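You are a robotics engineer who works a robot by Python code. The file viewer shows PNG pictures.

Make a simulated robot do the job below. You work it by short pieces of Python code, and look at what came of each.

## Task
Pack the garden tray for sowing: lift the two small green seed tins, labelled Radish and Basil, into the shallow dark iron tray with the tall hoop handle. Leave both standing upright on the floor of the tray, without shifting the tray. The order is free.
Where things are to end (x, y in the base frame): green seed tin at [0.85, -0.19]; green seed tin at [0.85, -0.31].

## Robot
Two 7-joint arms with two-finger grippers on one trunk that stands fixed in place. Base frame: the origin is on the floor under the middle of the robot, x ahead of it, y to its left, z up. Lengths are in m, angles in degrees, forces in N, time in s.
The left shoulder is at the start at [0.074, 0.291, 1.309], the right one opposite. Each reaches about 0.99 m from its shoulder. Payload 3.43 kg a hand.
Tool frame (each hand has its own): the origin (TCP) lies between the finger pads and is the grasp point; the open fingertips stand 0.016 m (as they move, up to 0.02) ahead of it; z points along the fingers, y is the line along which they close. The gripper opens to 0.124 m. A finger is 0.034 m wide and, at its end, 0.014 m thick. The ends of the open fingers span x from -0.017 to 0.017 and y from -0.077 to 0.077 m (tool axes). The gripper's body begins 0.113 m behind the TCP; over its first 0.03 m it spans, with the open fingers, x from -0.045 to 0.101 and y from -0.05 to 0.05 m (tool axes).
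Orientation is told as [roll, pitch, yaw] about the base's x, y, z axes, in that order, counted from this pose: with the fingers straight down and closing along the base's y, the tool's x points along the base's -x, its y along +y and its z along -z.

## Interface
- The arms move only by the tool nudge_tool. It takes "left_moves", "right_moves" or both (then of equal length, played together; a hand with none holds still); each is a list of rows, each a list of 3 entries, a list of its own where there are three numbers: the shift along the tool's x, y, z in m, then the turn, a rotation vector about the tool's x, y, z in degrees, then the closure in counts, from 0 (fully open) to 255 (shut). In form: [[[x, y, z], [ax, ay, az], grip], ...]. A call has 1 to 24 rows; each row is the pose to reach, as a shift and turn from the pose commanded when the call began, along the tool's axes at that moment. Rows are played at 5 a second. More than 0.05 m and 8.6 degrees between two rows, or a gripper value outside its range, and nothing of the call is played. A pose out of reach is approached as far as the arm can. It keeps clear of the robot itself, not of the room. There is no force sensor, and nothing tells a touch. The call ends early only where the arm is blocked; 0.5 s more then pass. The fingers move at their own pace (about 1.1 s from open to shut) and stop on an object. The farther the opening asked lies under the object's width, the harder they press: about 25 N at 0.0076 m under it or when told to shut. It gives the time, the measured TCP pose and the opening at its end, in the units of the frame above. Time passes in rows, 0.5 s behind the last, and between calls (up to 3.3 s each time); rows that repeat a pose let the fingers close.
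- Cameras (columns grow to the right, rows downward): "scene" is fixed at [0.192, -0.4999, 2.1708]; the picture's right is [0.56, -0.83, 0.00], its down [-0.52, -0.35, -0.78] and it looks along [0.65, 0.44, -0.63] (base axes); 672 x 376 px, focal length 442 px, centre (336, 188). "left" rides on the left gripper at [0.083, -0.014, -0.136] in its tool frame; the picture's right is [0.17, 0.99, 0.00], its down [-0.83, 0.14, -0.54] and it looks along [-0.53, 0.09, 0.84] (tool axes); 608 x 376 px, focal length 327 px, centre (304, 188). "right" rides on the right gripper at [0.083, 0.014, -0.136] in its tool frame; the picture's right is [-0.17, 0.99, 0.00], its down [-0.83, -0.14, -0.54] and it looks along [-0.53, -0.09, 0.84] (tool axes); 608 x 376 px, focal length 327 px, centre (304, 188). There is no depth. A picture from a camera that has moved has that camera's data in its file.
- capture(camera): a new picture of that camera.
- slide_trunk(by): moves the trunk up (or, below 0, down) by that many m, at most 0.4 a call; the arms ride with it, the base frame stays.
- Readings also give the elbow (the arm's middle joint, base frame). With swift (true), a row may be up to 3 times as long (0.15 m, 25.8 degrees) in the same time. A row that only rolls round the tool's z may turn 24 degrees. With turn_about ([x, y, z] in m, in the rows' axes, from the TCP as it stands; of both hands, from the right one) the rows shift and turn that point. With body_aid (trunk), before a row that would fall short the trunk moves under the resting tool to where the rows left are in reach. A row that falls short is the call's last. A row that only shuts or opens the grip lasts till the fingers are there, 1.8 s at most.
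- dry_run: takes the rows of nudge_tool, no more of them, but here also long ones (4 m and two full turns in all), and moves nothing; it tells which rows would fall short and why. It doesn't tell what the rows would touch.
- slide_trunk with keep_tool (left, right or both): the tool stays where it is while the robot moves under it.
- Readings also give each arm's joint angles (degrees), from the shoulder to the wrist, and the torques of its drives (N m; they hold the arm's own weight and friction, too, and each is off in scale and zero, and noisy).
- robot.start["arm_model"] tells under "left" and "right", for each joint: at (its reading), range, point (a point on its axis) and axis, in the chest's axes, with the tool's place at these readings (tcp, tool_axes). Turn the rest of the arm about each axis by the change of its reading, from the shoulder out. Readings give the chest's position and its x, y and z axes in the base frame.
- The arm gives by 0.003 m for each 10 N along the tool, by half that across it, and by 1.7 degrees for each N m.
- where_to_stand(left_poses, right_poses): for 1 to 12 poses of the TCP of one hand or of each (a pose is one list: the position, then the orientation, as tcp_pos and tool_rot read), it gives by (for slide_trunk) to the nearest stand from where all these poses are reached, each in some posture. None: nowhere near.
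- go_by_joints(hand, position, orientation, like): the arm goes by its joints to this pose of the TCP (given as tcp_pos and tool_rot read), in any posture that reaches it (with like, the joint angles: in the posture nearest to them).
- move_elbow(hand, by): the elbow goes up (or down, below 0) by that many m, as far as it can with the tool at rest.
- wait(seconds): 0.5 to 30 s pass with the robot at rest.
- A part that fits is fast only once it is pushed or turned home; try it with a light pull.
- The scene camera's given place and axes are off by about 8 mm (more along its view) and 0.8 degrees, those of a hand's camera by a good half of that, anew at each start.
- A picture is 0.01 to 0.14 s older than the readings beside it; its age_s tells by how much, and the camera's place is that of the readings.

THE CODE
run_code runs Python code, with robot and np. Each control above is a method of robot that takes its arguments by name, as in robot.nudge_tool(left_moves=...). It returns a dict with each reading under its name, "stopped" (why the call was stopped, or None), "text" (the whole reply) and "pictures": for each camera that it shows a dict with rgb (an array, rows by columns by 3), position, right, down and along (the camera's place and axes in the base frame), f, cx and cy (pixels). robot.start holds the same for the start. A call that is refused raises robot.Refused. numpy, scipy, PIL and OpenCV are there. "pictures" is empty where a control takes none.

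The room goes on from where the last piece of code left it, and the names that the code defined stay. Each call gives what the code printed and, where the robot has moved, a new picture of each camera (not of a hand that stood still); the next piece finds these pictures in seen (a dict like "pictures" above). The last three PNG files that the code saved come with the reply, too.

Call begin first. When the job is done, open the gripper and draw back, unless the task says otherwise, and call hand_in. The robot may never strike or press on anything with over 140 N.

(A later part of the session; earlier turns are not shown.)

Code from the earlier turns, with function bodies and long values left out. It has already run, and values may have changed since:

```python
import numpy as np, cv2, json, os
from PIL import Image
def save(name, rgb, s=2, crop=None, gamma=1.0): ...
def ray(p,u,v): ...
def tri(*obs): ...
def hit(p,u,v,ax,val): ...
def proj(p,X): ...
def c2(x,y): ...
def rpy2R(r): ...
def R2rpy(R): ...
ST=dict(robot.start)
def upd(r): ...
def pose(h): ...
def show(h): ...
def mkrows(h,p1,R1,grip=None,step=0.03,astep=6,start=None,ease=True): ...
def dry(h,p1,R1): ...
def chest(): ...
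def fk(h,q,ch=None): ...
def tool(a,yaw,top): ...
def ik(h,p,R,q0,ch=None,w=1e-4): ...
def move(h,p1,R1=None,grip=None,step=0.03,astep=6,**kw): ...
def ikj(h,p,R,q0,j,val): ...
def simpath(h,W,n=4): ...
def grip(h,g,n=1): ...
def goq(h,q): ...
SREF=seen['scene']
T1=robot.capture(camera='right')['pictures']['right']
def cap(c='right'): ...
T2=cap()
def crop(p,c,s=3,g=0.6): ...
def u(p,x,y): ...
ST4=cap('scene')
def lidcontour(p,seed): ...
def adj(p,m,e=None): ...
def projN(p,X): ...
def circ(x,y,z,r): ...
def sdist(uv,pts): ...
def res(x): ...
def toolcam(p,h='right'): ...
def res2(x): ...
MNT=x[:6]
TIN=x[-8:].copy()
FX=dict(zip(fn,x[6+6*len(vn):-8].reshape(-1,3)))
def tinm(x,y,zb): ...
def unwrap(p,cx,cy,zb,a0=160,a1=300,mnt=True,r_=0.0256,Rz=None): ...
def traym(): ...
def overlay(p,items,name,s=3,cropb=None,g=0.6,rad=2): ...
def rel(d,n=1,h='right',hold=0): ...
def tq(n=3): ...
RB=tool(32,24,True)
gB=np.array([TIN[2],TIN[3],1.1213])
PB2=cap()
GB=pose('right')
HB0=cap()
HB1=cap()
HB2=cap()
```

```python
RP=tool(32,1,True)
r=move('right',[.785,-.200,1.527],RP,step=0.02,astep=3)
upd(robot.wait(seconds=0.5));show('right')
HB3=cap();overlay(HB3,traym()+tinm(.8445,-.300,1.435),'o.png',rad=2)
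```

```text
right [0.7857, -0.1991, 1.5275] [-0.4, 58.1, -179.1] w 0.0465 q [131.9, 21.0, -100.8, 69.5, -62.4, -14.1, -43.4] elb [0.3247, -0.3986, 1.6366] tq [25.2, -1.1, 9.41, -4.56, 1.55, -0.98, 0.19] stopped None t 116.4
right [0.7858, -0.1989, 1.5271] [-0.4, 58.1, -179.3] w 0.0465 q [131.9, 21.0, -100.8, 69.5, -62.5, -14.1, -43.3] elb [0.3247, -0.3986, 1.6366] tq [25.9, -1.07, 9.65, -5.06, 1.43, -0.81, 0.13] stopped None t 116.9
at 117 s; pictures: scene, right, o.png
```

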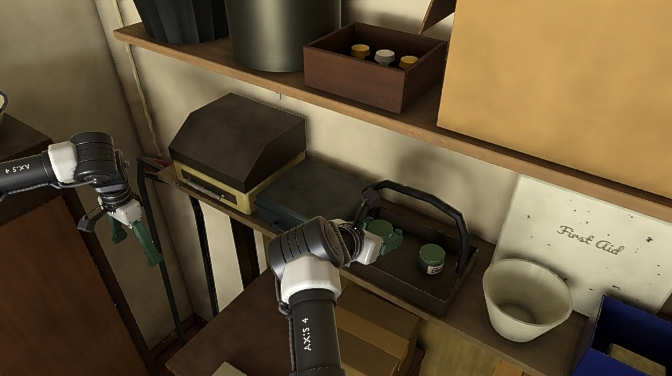

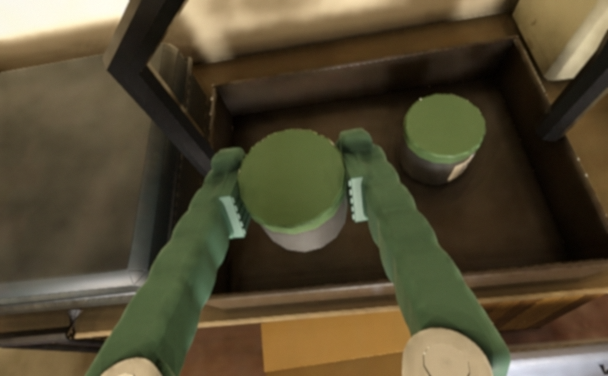

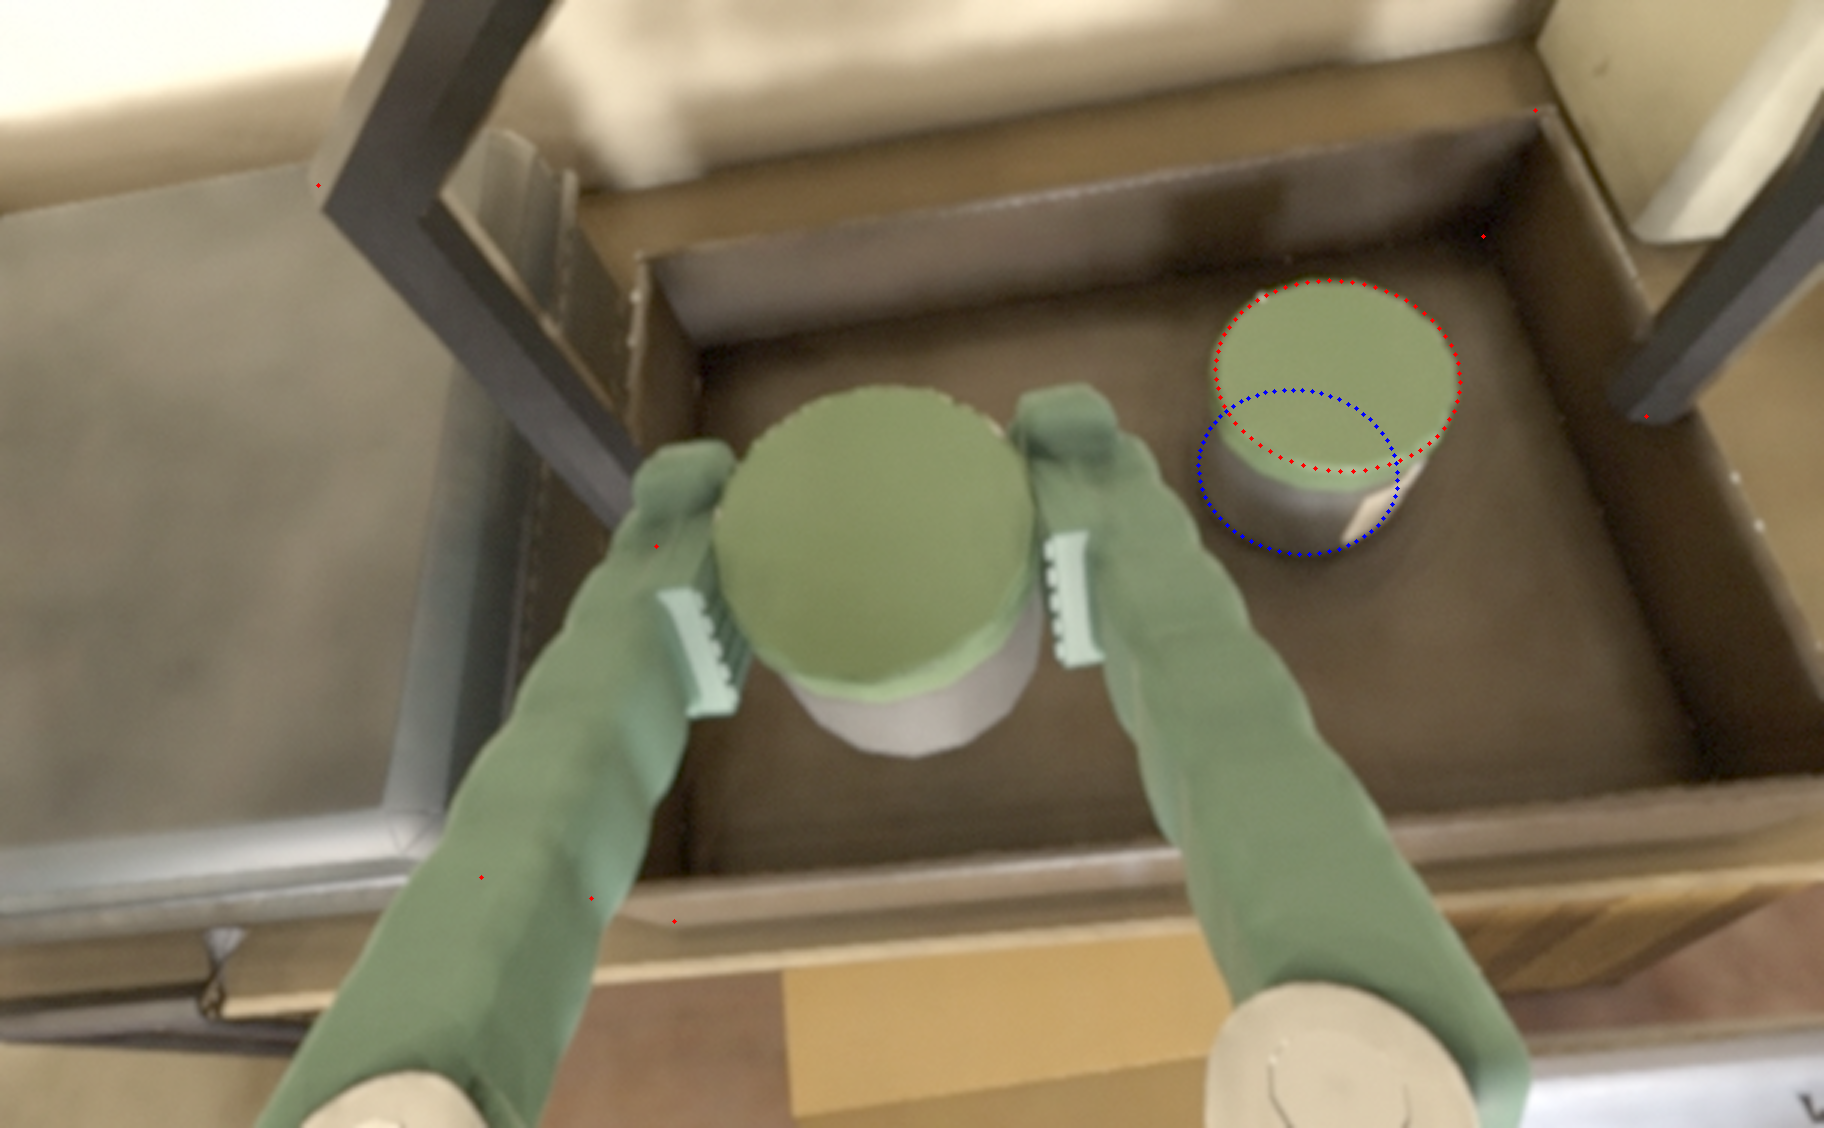

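```python
b3=adj(HB3,MNT)
ys=[]
for q in [(640,445),(540,318),(440,196)]:
    a_,b_=hit(b3,q[0]/3,q[1]/3,0,0.834),hit(b3,q[0]/3,q[1]/3,0,0.839);print('hoop L inner',a_,b_);ys.append(a_[1])
yT=min(-0.196,min(ys)-0.045-0.012);print('y target',yT)
r=move('right',[.817,yT-0.001,1.503],RP,step=0.01,astep=4)
r=move('right',[.845,yT,1.479],RP,step=0.01,astep=4)
upd(robot.wait(seconds=0.5));show('right')
HB4=cap();overlay(HB4,traym()+tinm(.8445,-.300,1.435),'o.png',rad=2)
```

```text
hoop L inner [ 0.834  -0.1442  1.5051] [ 0.839  -0.141   1.4979]
hoop L inner [ 0.834  -0.1436  1.5485] [ 0.839  -0.1403  1.5431]
hoop L inner [ 0.834  -0.1426  1.5777] [ 0.839  -0.1392  1.5735]
y target -0.20123647393612287
right [0.8186, -0.2017, 1.5026] [0.3, 58.3, -179.1] w 0.0465 q [128.5, 18.7, -102.4, 63.4, -58.4, -14.2, -46.9] elb [0.3407, -0.384, 1.6175] tq [27.06, -0.43, 9.35, -4.76, 1.71, -0.89, 0.19] stopped None t 118.2
right [0.8442, -0.2028, 1.4797] [-0.3, 57.8, -179.2] w 0.0465 q [125.5, 16.6, -103.4, 57.3, -54.6, -12.4, -50.5] elb [0.3494, -0.3701, 1.6022] tq [27.97, -0.07, 8.29, -5.06, 1.72, -0.74, 0.16] stopped None t 119.7
right [0.8453, -0.2032, 1.4786] [-0.5, 57.9, -179.4] w 0.0465 q [125.4, 16.6, -103.4, 57.2, -54.6, -12.4, -50.5] elb [0.3494, -0.3701, 1.6022] tq [28.25, -0.91, 8.43, -4.34, 1.71, -0.76, 0.19] stopped None t 120.2
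at 120 s; pictures: scene, right, o.png
```

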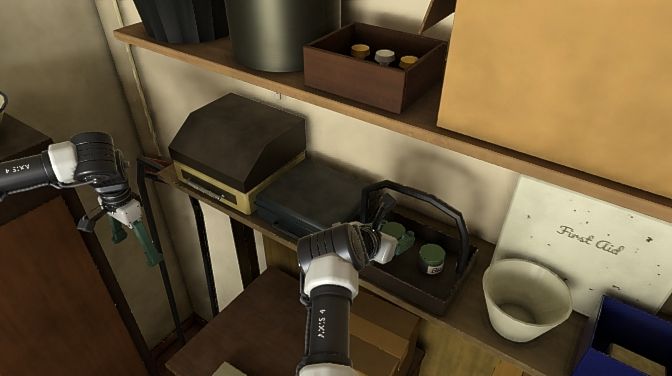

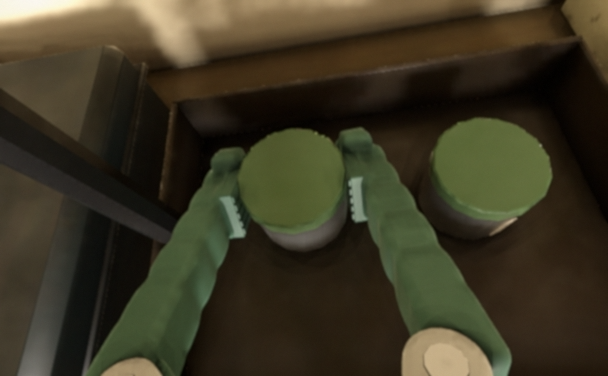

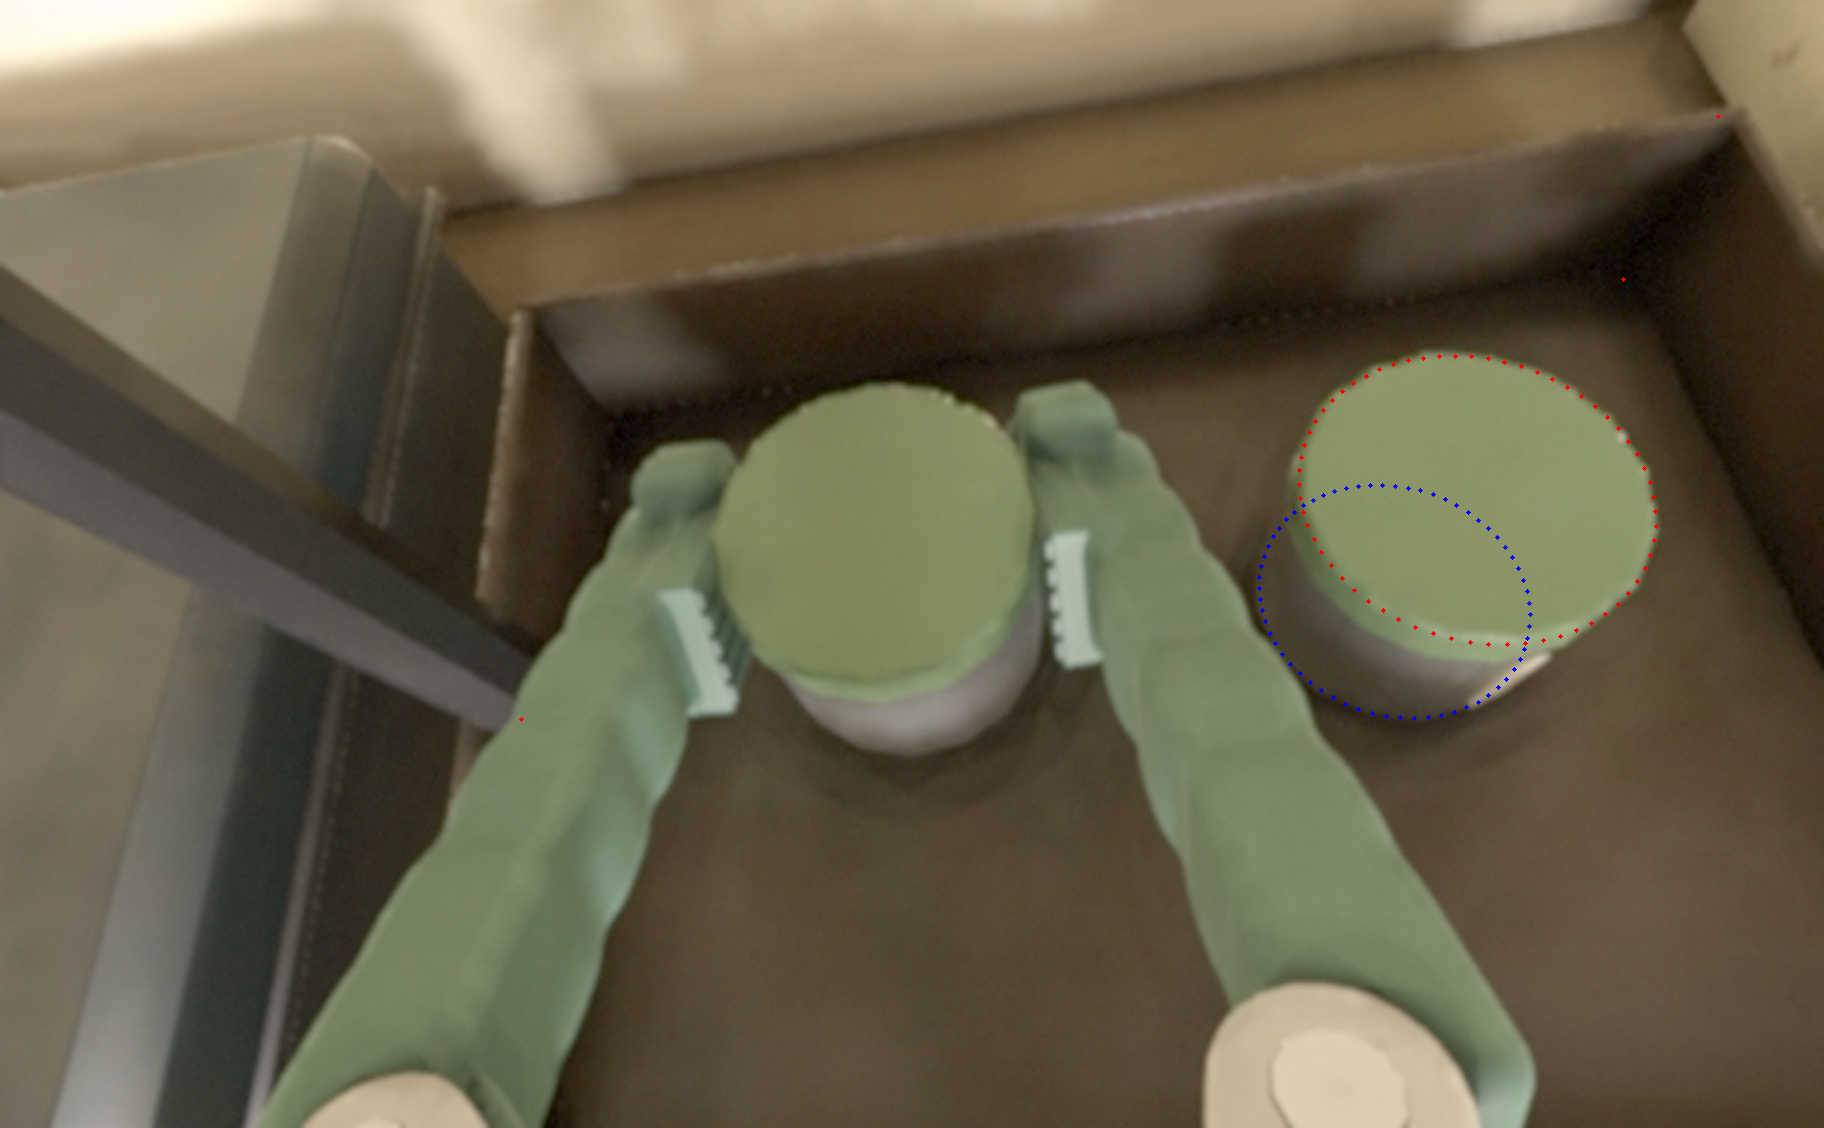

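```python
rel([0.0,0.004,-0.009],4);t0=tq();print(ST['right_tcp_pos'],t0)
for i in range(6):
    rel([0,0,-0.0018],1);t1=tq(2);print(ST['right_tcp_pos'],ST['right_tool_rot'],t1-t0,ST['right_grip_width'])
    if t1[0]-t0[0]<-1.8 or t1[4]-t0[4]<-0.6 or ST['right_tcp_pos'][2]<1.461: break
HB5=cap()
Image.fromarray(np.hstack([crop(HB4,(130,90,400,290),3.5),crop(HB5,(130,90,400,290),3.5)])).save('f.png')
```

```text
[0.8443, -0.1985, 1.4712] [28.2233 -0.39    8.8867 -4.5667  1.7133 -0.7533  0.1733]
[0.8451, -0.1972, 1.4684] [-0.5, 57.7, -179.2] [-0.3533 -0.23   -0.0667 -0.0983 -0.0283 -0.0617  0.0317] 0.0465
[0.8437, -0.1985, 1.4674] [-0.4, 57.8, -179.2] [ 0.0867 -0.335  -0.0717 -0.1133 -0.0333 -0.0417 -0.0233] 0.0465
[0.8452, -0.1979, 1.4651] [-0.5, 57.7, -179.2] [-0.1883  0.19    0.0933 -0.2083 -0.1383  0.0383 -0.0233] 0.0465
[0.845, -0.1978, 1.4649] [-0.2, 58.0, -179.0] [-2.7083 -0.245  -1.5717  0.9567 -0.9883  0.5983  0.0817] 0.0465
at 129 s; pictures: scene, right, f.png
```

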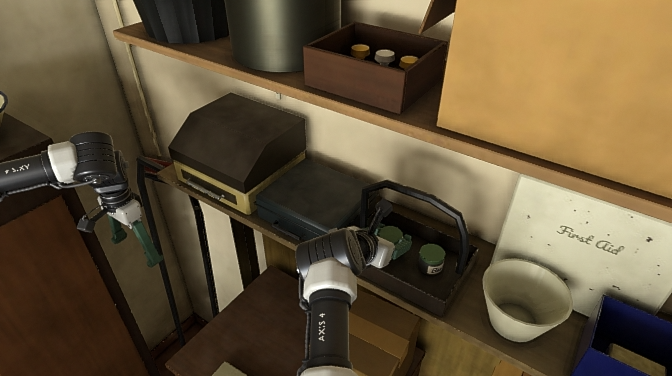

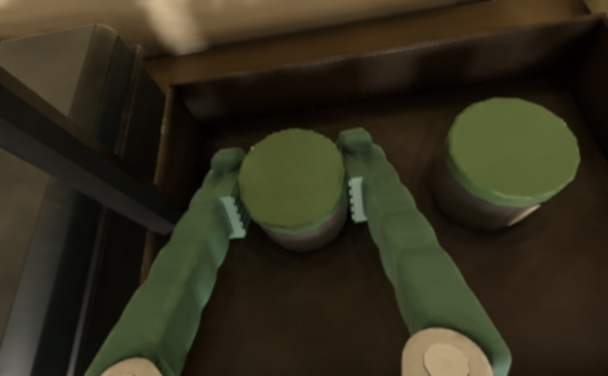

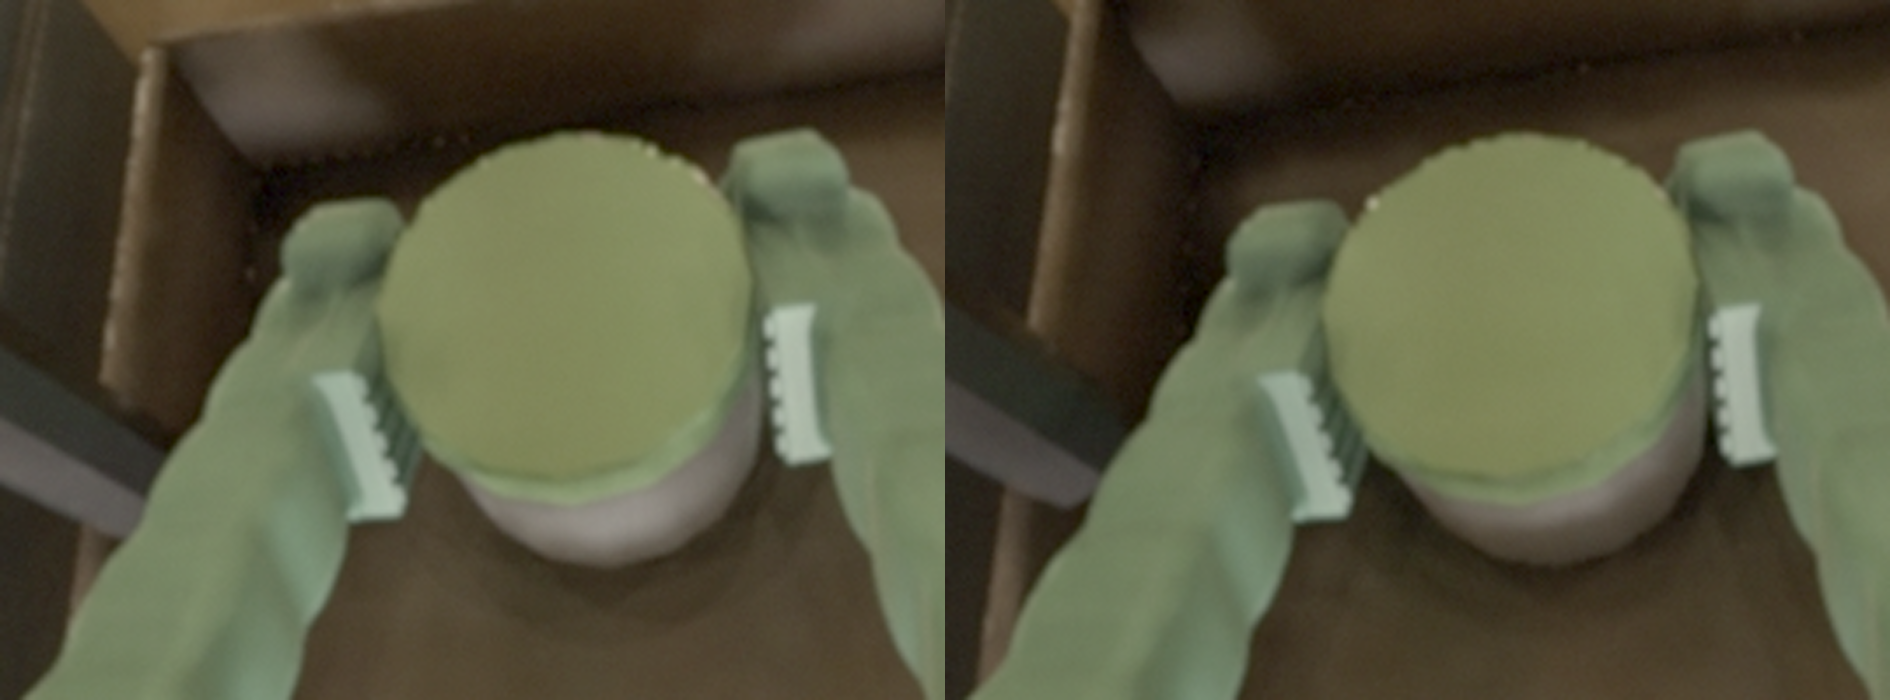

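```python
grip('right',146);grip('right',133);t1=tq(2);print(ST['right_tcp_pos'],t1-t0)
HB6=cap()
overlay(HB6,traym()+tinm(.8445,-.300,1.435)+tinm(.845,-.199,1.435),'o.png',rad=2)
```

```text
grip 146 0.0532 None
grip 133 0.0592 None
[0.8443, -0.1966, 1.4626] [-0.1783  0.145  -0.3017 -0.0983 -0.0683  0.0783 -0.0033]
at 131 s; pictures: scene, right, o.png
```

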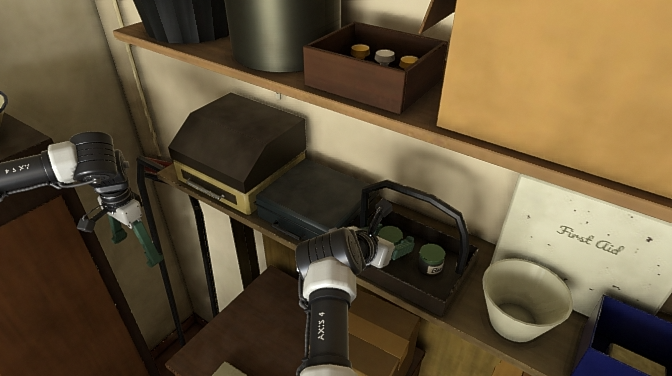

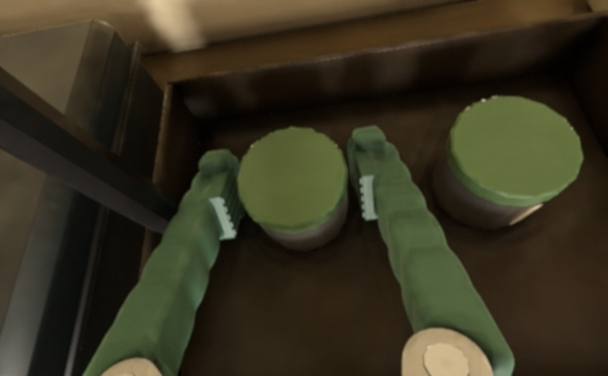

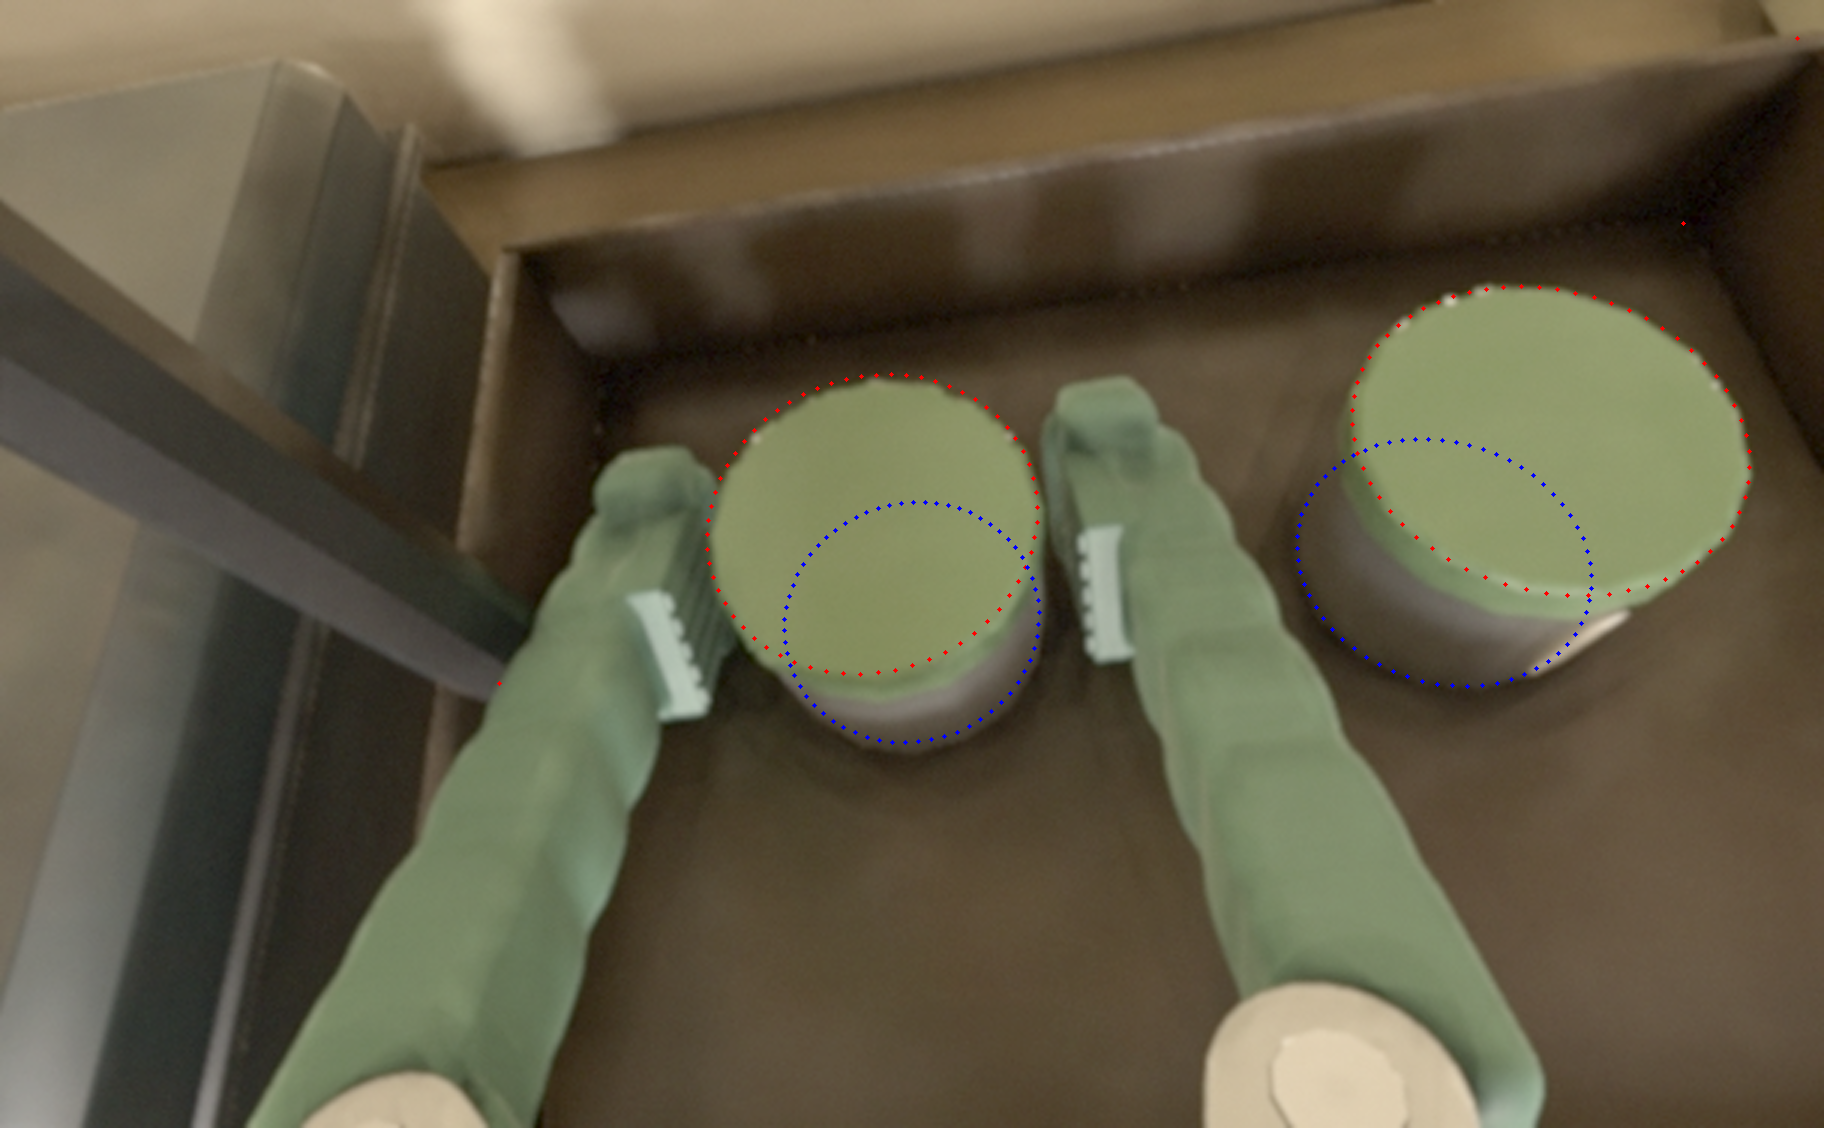

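```python
rel([-0.030,-0.0012,0.036],8);show('right')
r=move('right',[.76,-.203,1.535],RP,step=0.015)
r=move('right',[.63,-.22,1.55],tool(20,8,True),step=0.025,astep=4)
grip('right',0)
upd(robot.wait(seconds=3))
FIN=cap();SF=cap('scene')
overlay(FIN,traym()+tinm(.8445,-.300,1.435)+tinm(.845,-.199,1.435),'o.png',rad=2)
c=(280,150,530,330)
Image.fromarray(np.vstack([np.hstack([crop(SREF,c),crop(ST4,c)]),np.hstack([crop(SF,c),(0.5*crop(SF,c)+0.5*crop(ST4,c)).astype(np.uint8)])])).save('cmp.png')
print('tray shift earlier', tri(u(adj(T1,MNT),1183,165),u(adj(T2,MNT),902,477))[0]-FX['hRf'])
```

```text
right [0.8152, -0.2004, 1.4985] [0.3, 57.7, -178.5] w 0.0592 q [128.1, 19.0, -101.5, 64.0, -59.1, -14.3, -47.2] elb [0.3383, -0.3855, 1.6159] tq [26.59, -0.44, 9.87, -3.7, 1.44, -0.82, 0.22] stopped None t 133.3
right [0.7602, -0.2016, 1.5348] [0.1, 57.9, -178.8] w 0.0592 q [133.9, 23.2, -99.7, 75.3, -65.7, -14.8, -40.2] elb [0.3116, -0.4127, 1.6454] tq [24.72, -1.7, 9.84, -5.32, 1.28, -0.8, 0.11] stopped None t 134.9
right [0.6282, -0.2208, 1.5503] [-1.4, 70.0, -173.5] w 0.0592 q [138.8, 42.5, -95.0, 114.8, -67.6, -27.4, -26.7] elb [0.2462, -0.5298, 1.6327] tq [17.7, -4.93, 9.91, -6.47, 0.95, -0.99, 0.11] stopped None t 136.8
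grip 0 0.1235 None
tray shift earlier [ 0.0299 -0.0032  0.0016]
at 141 s; pictures: scene, right, o.png, cmp.png
```

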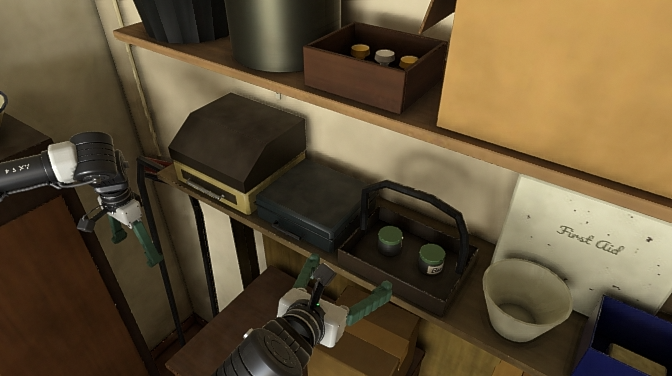

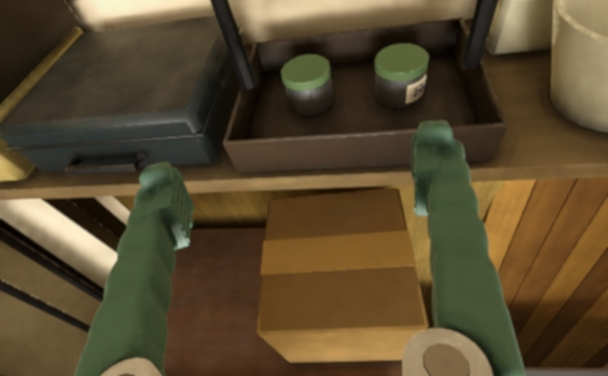

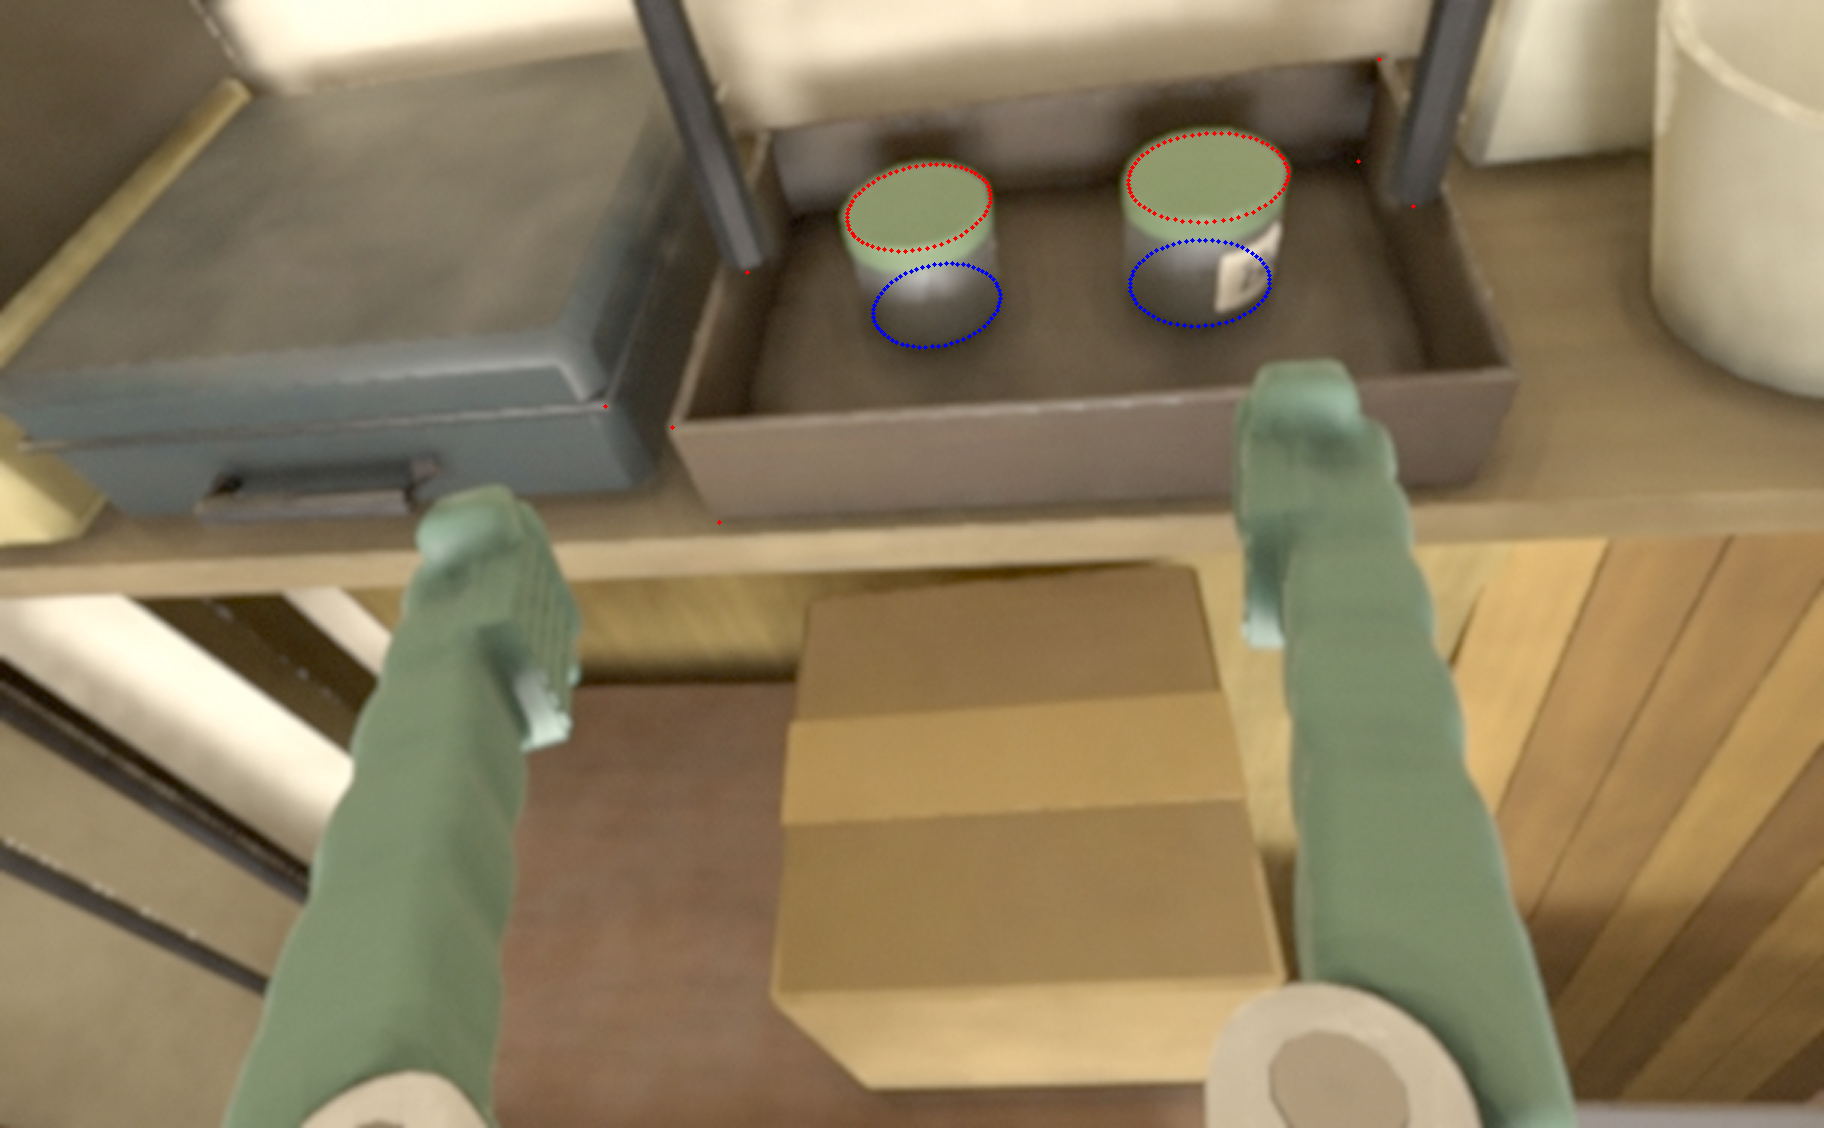

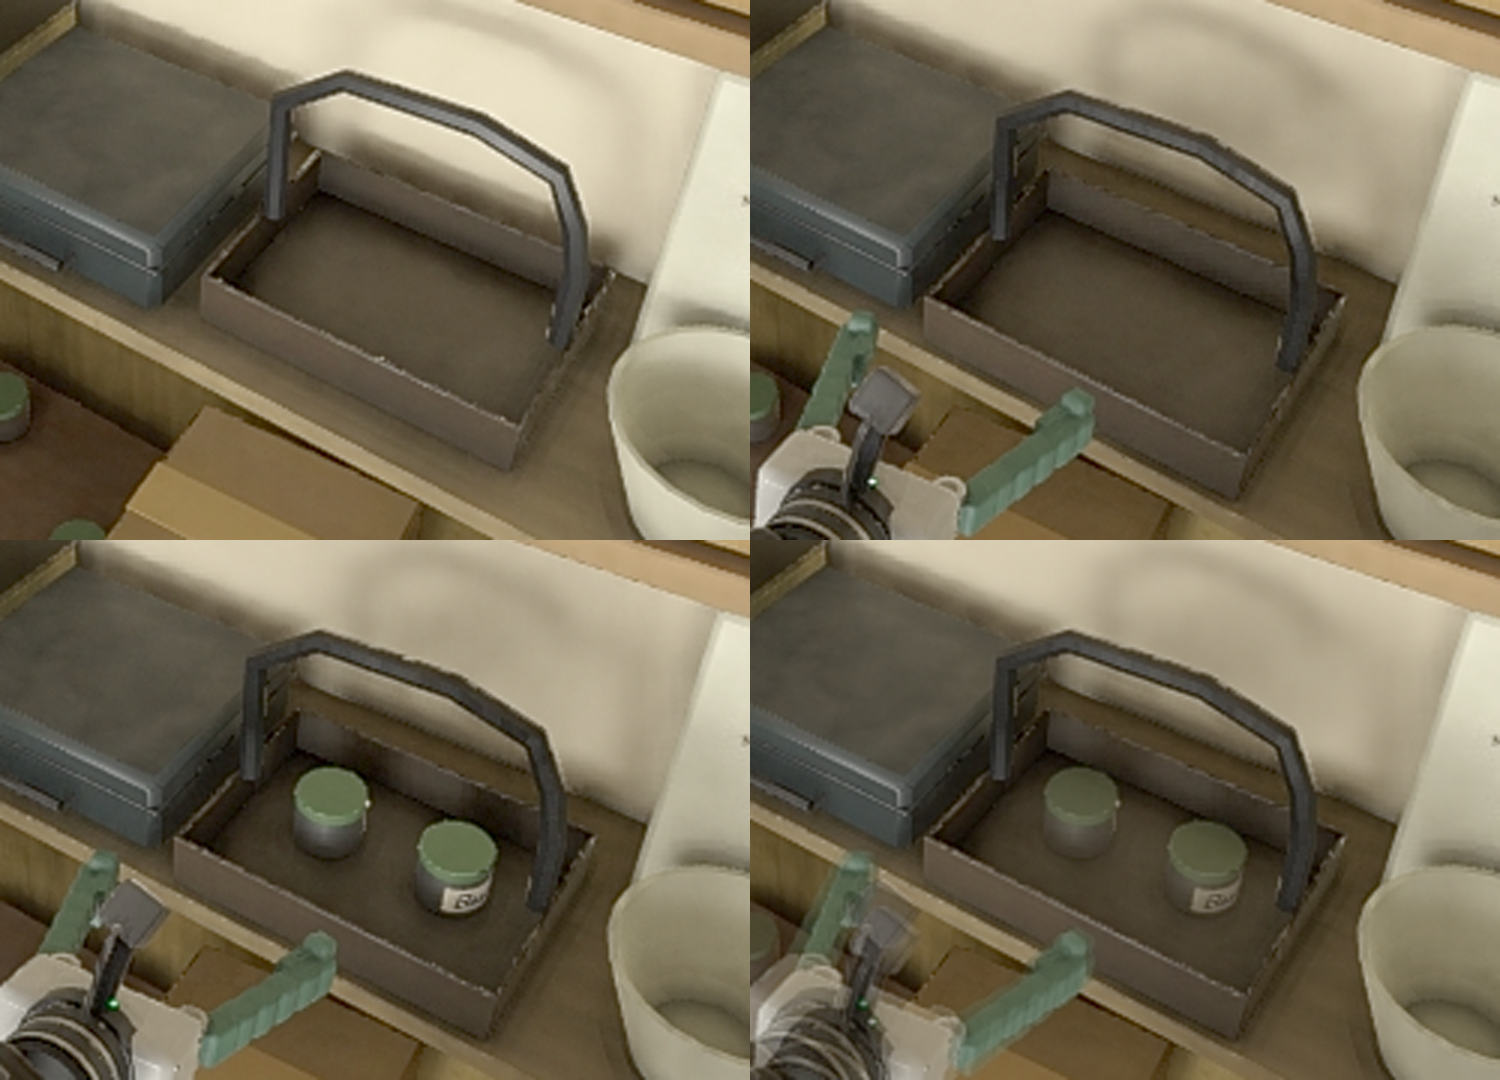

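Request:
hand_in()

```text
Handed in.
```

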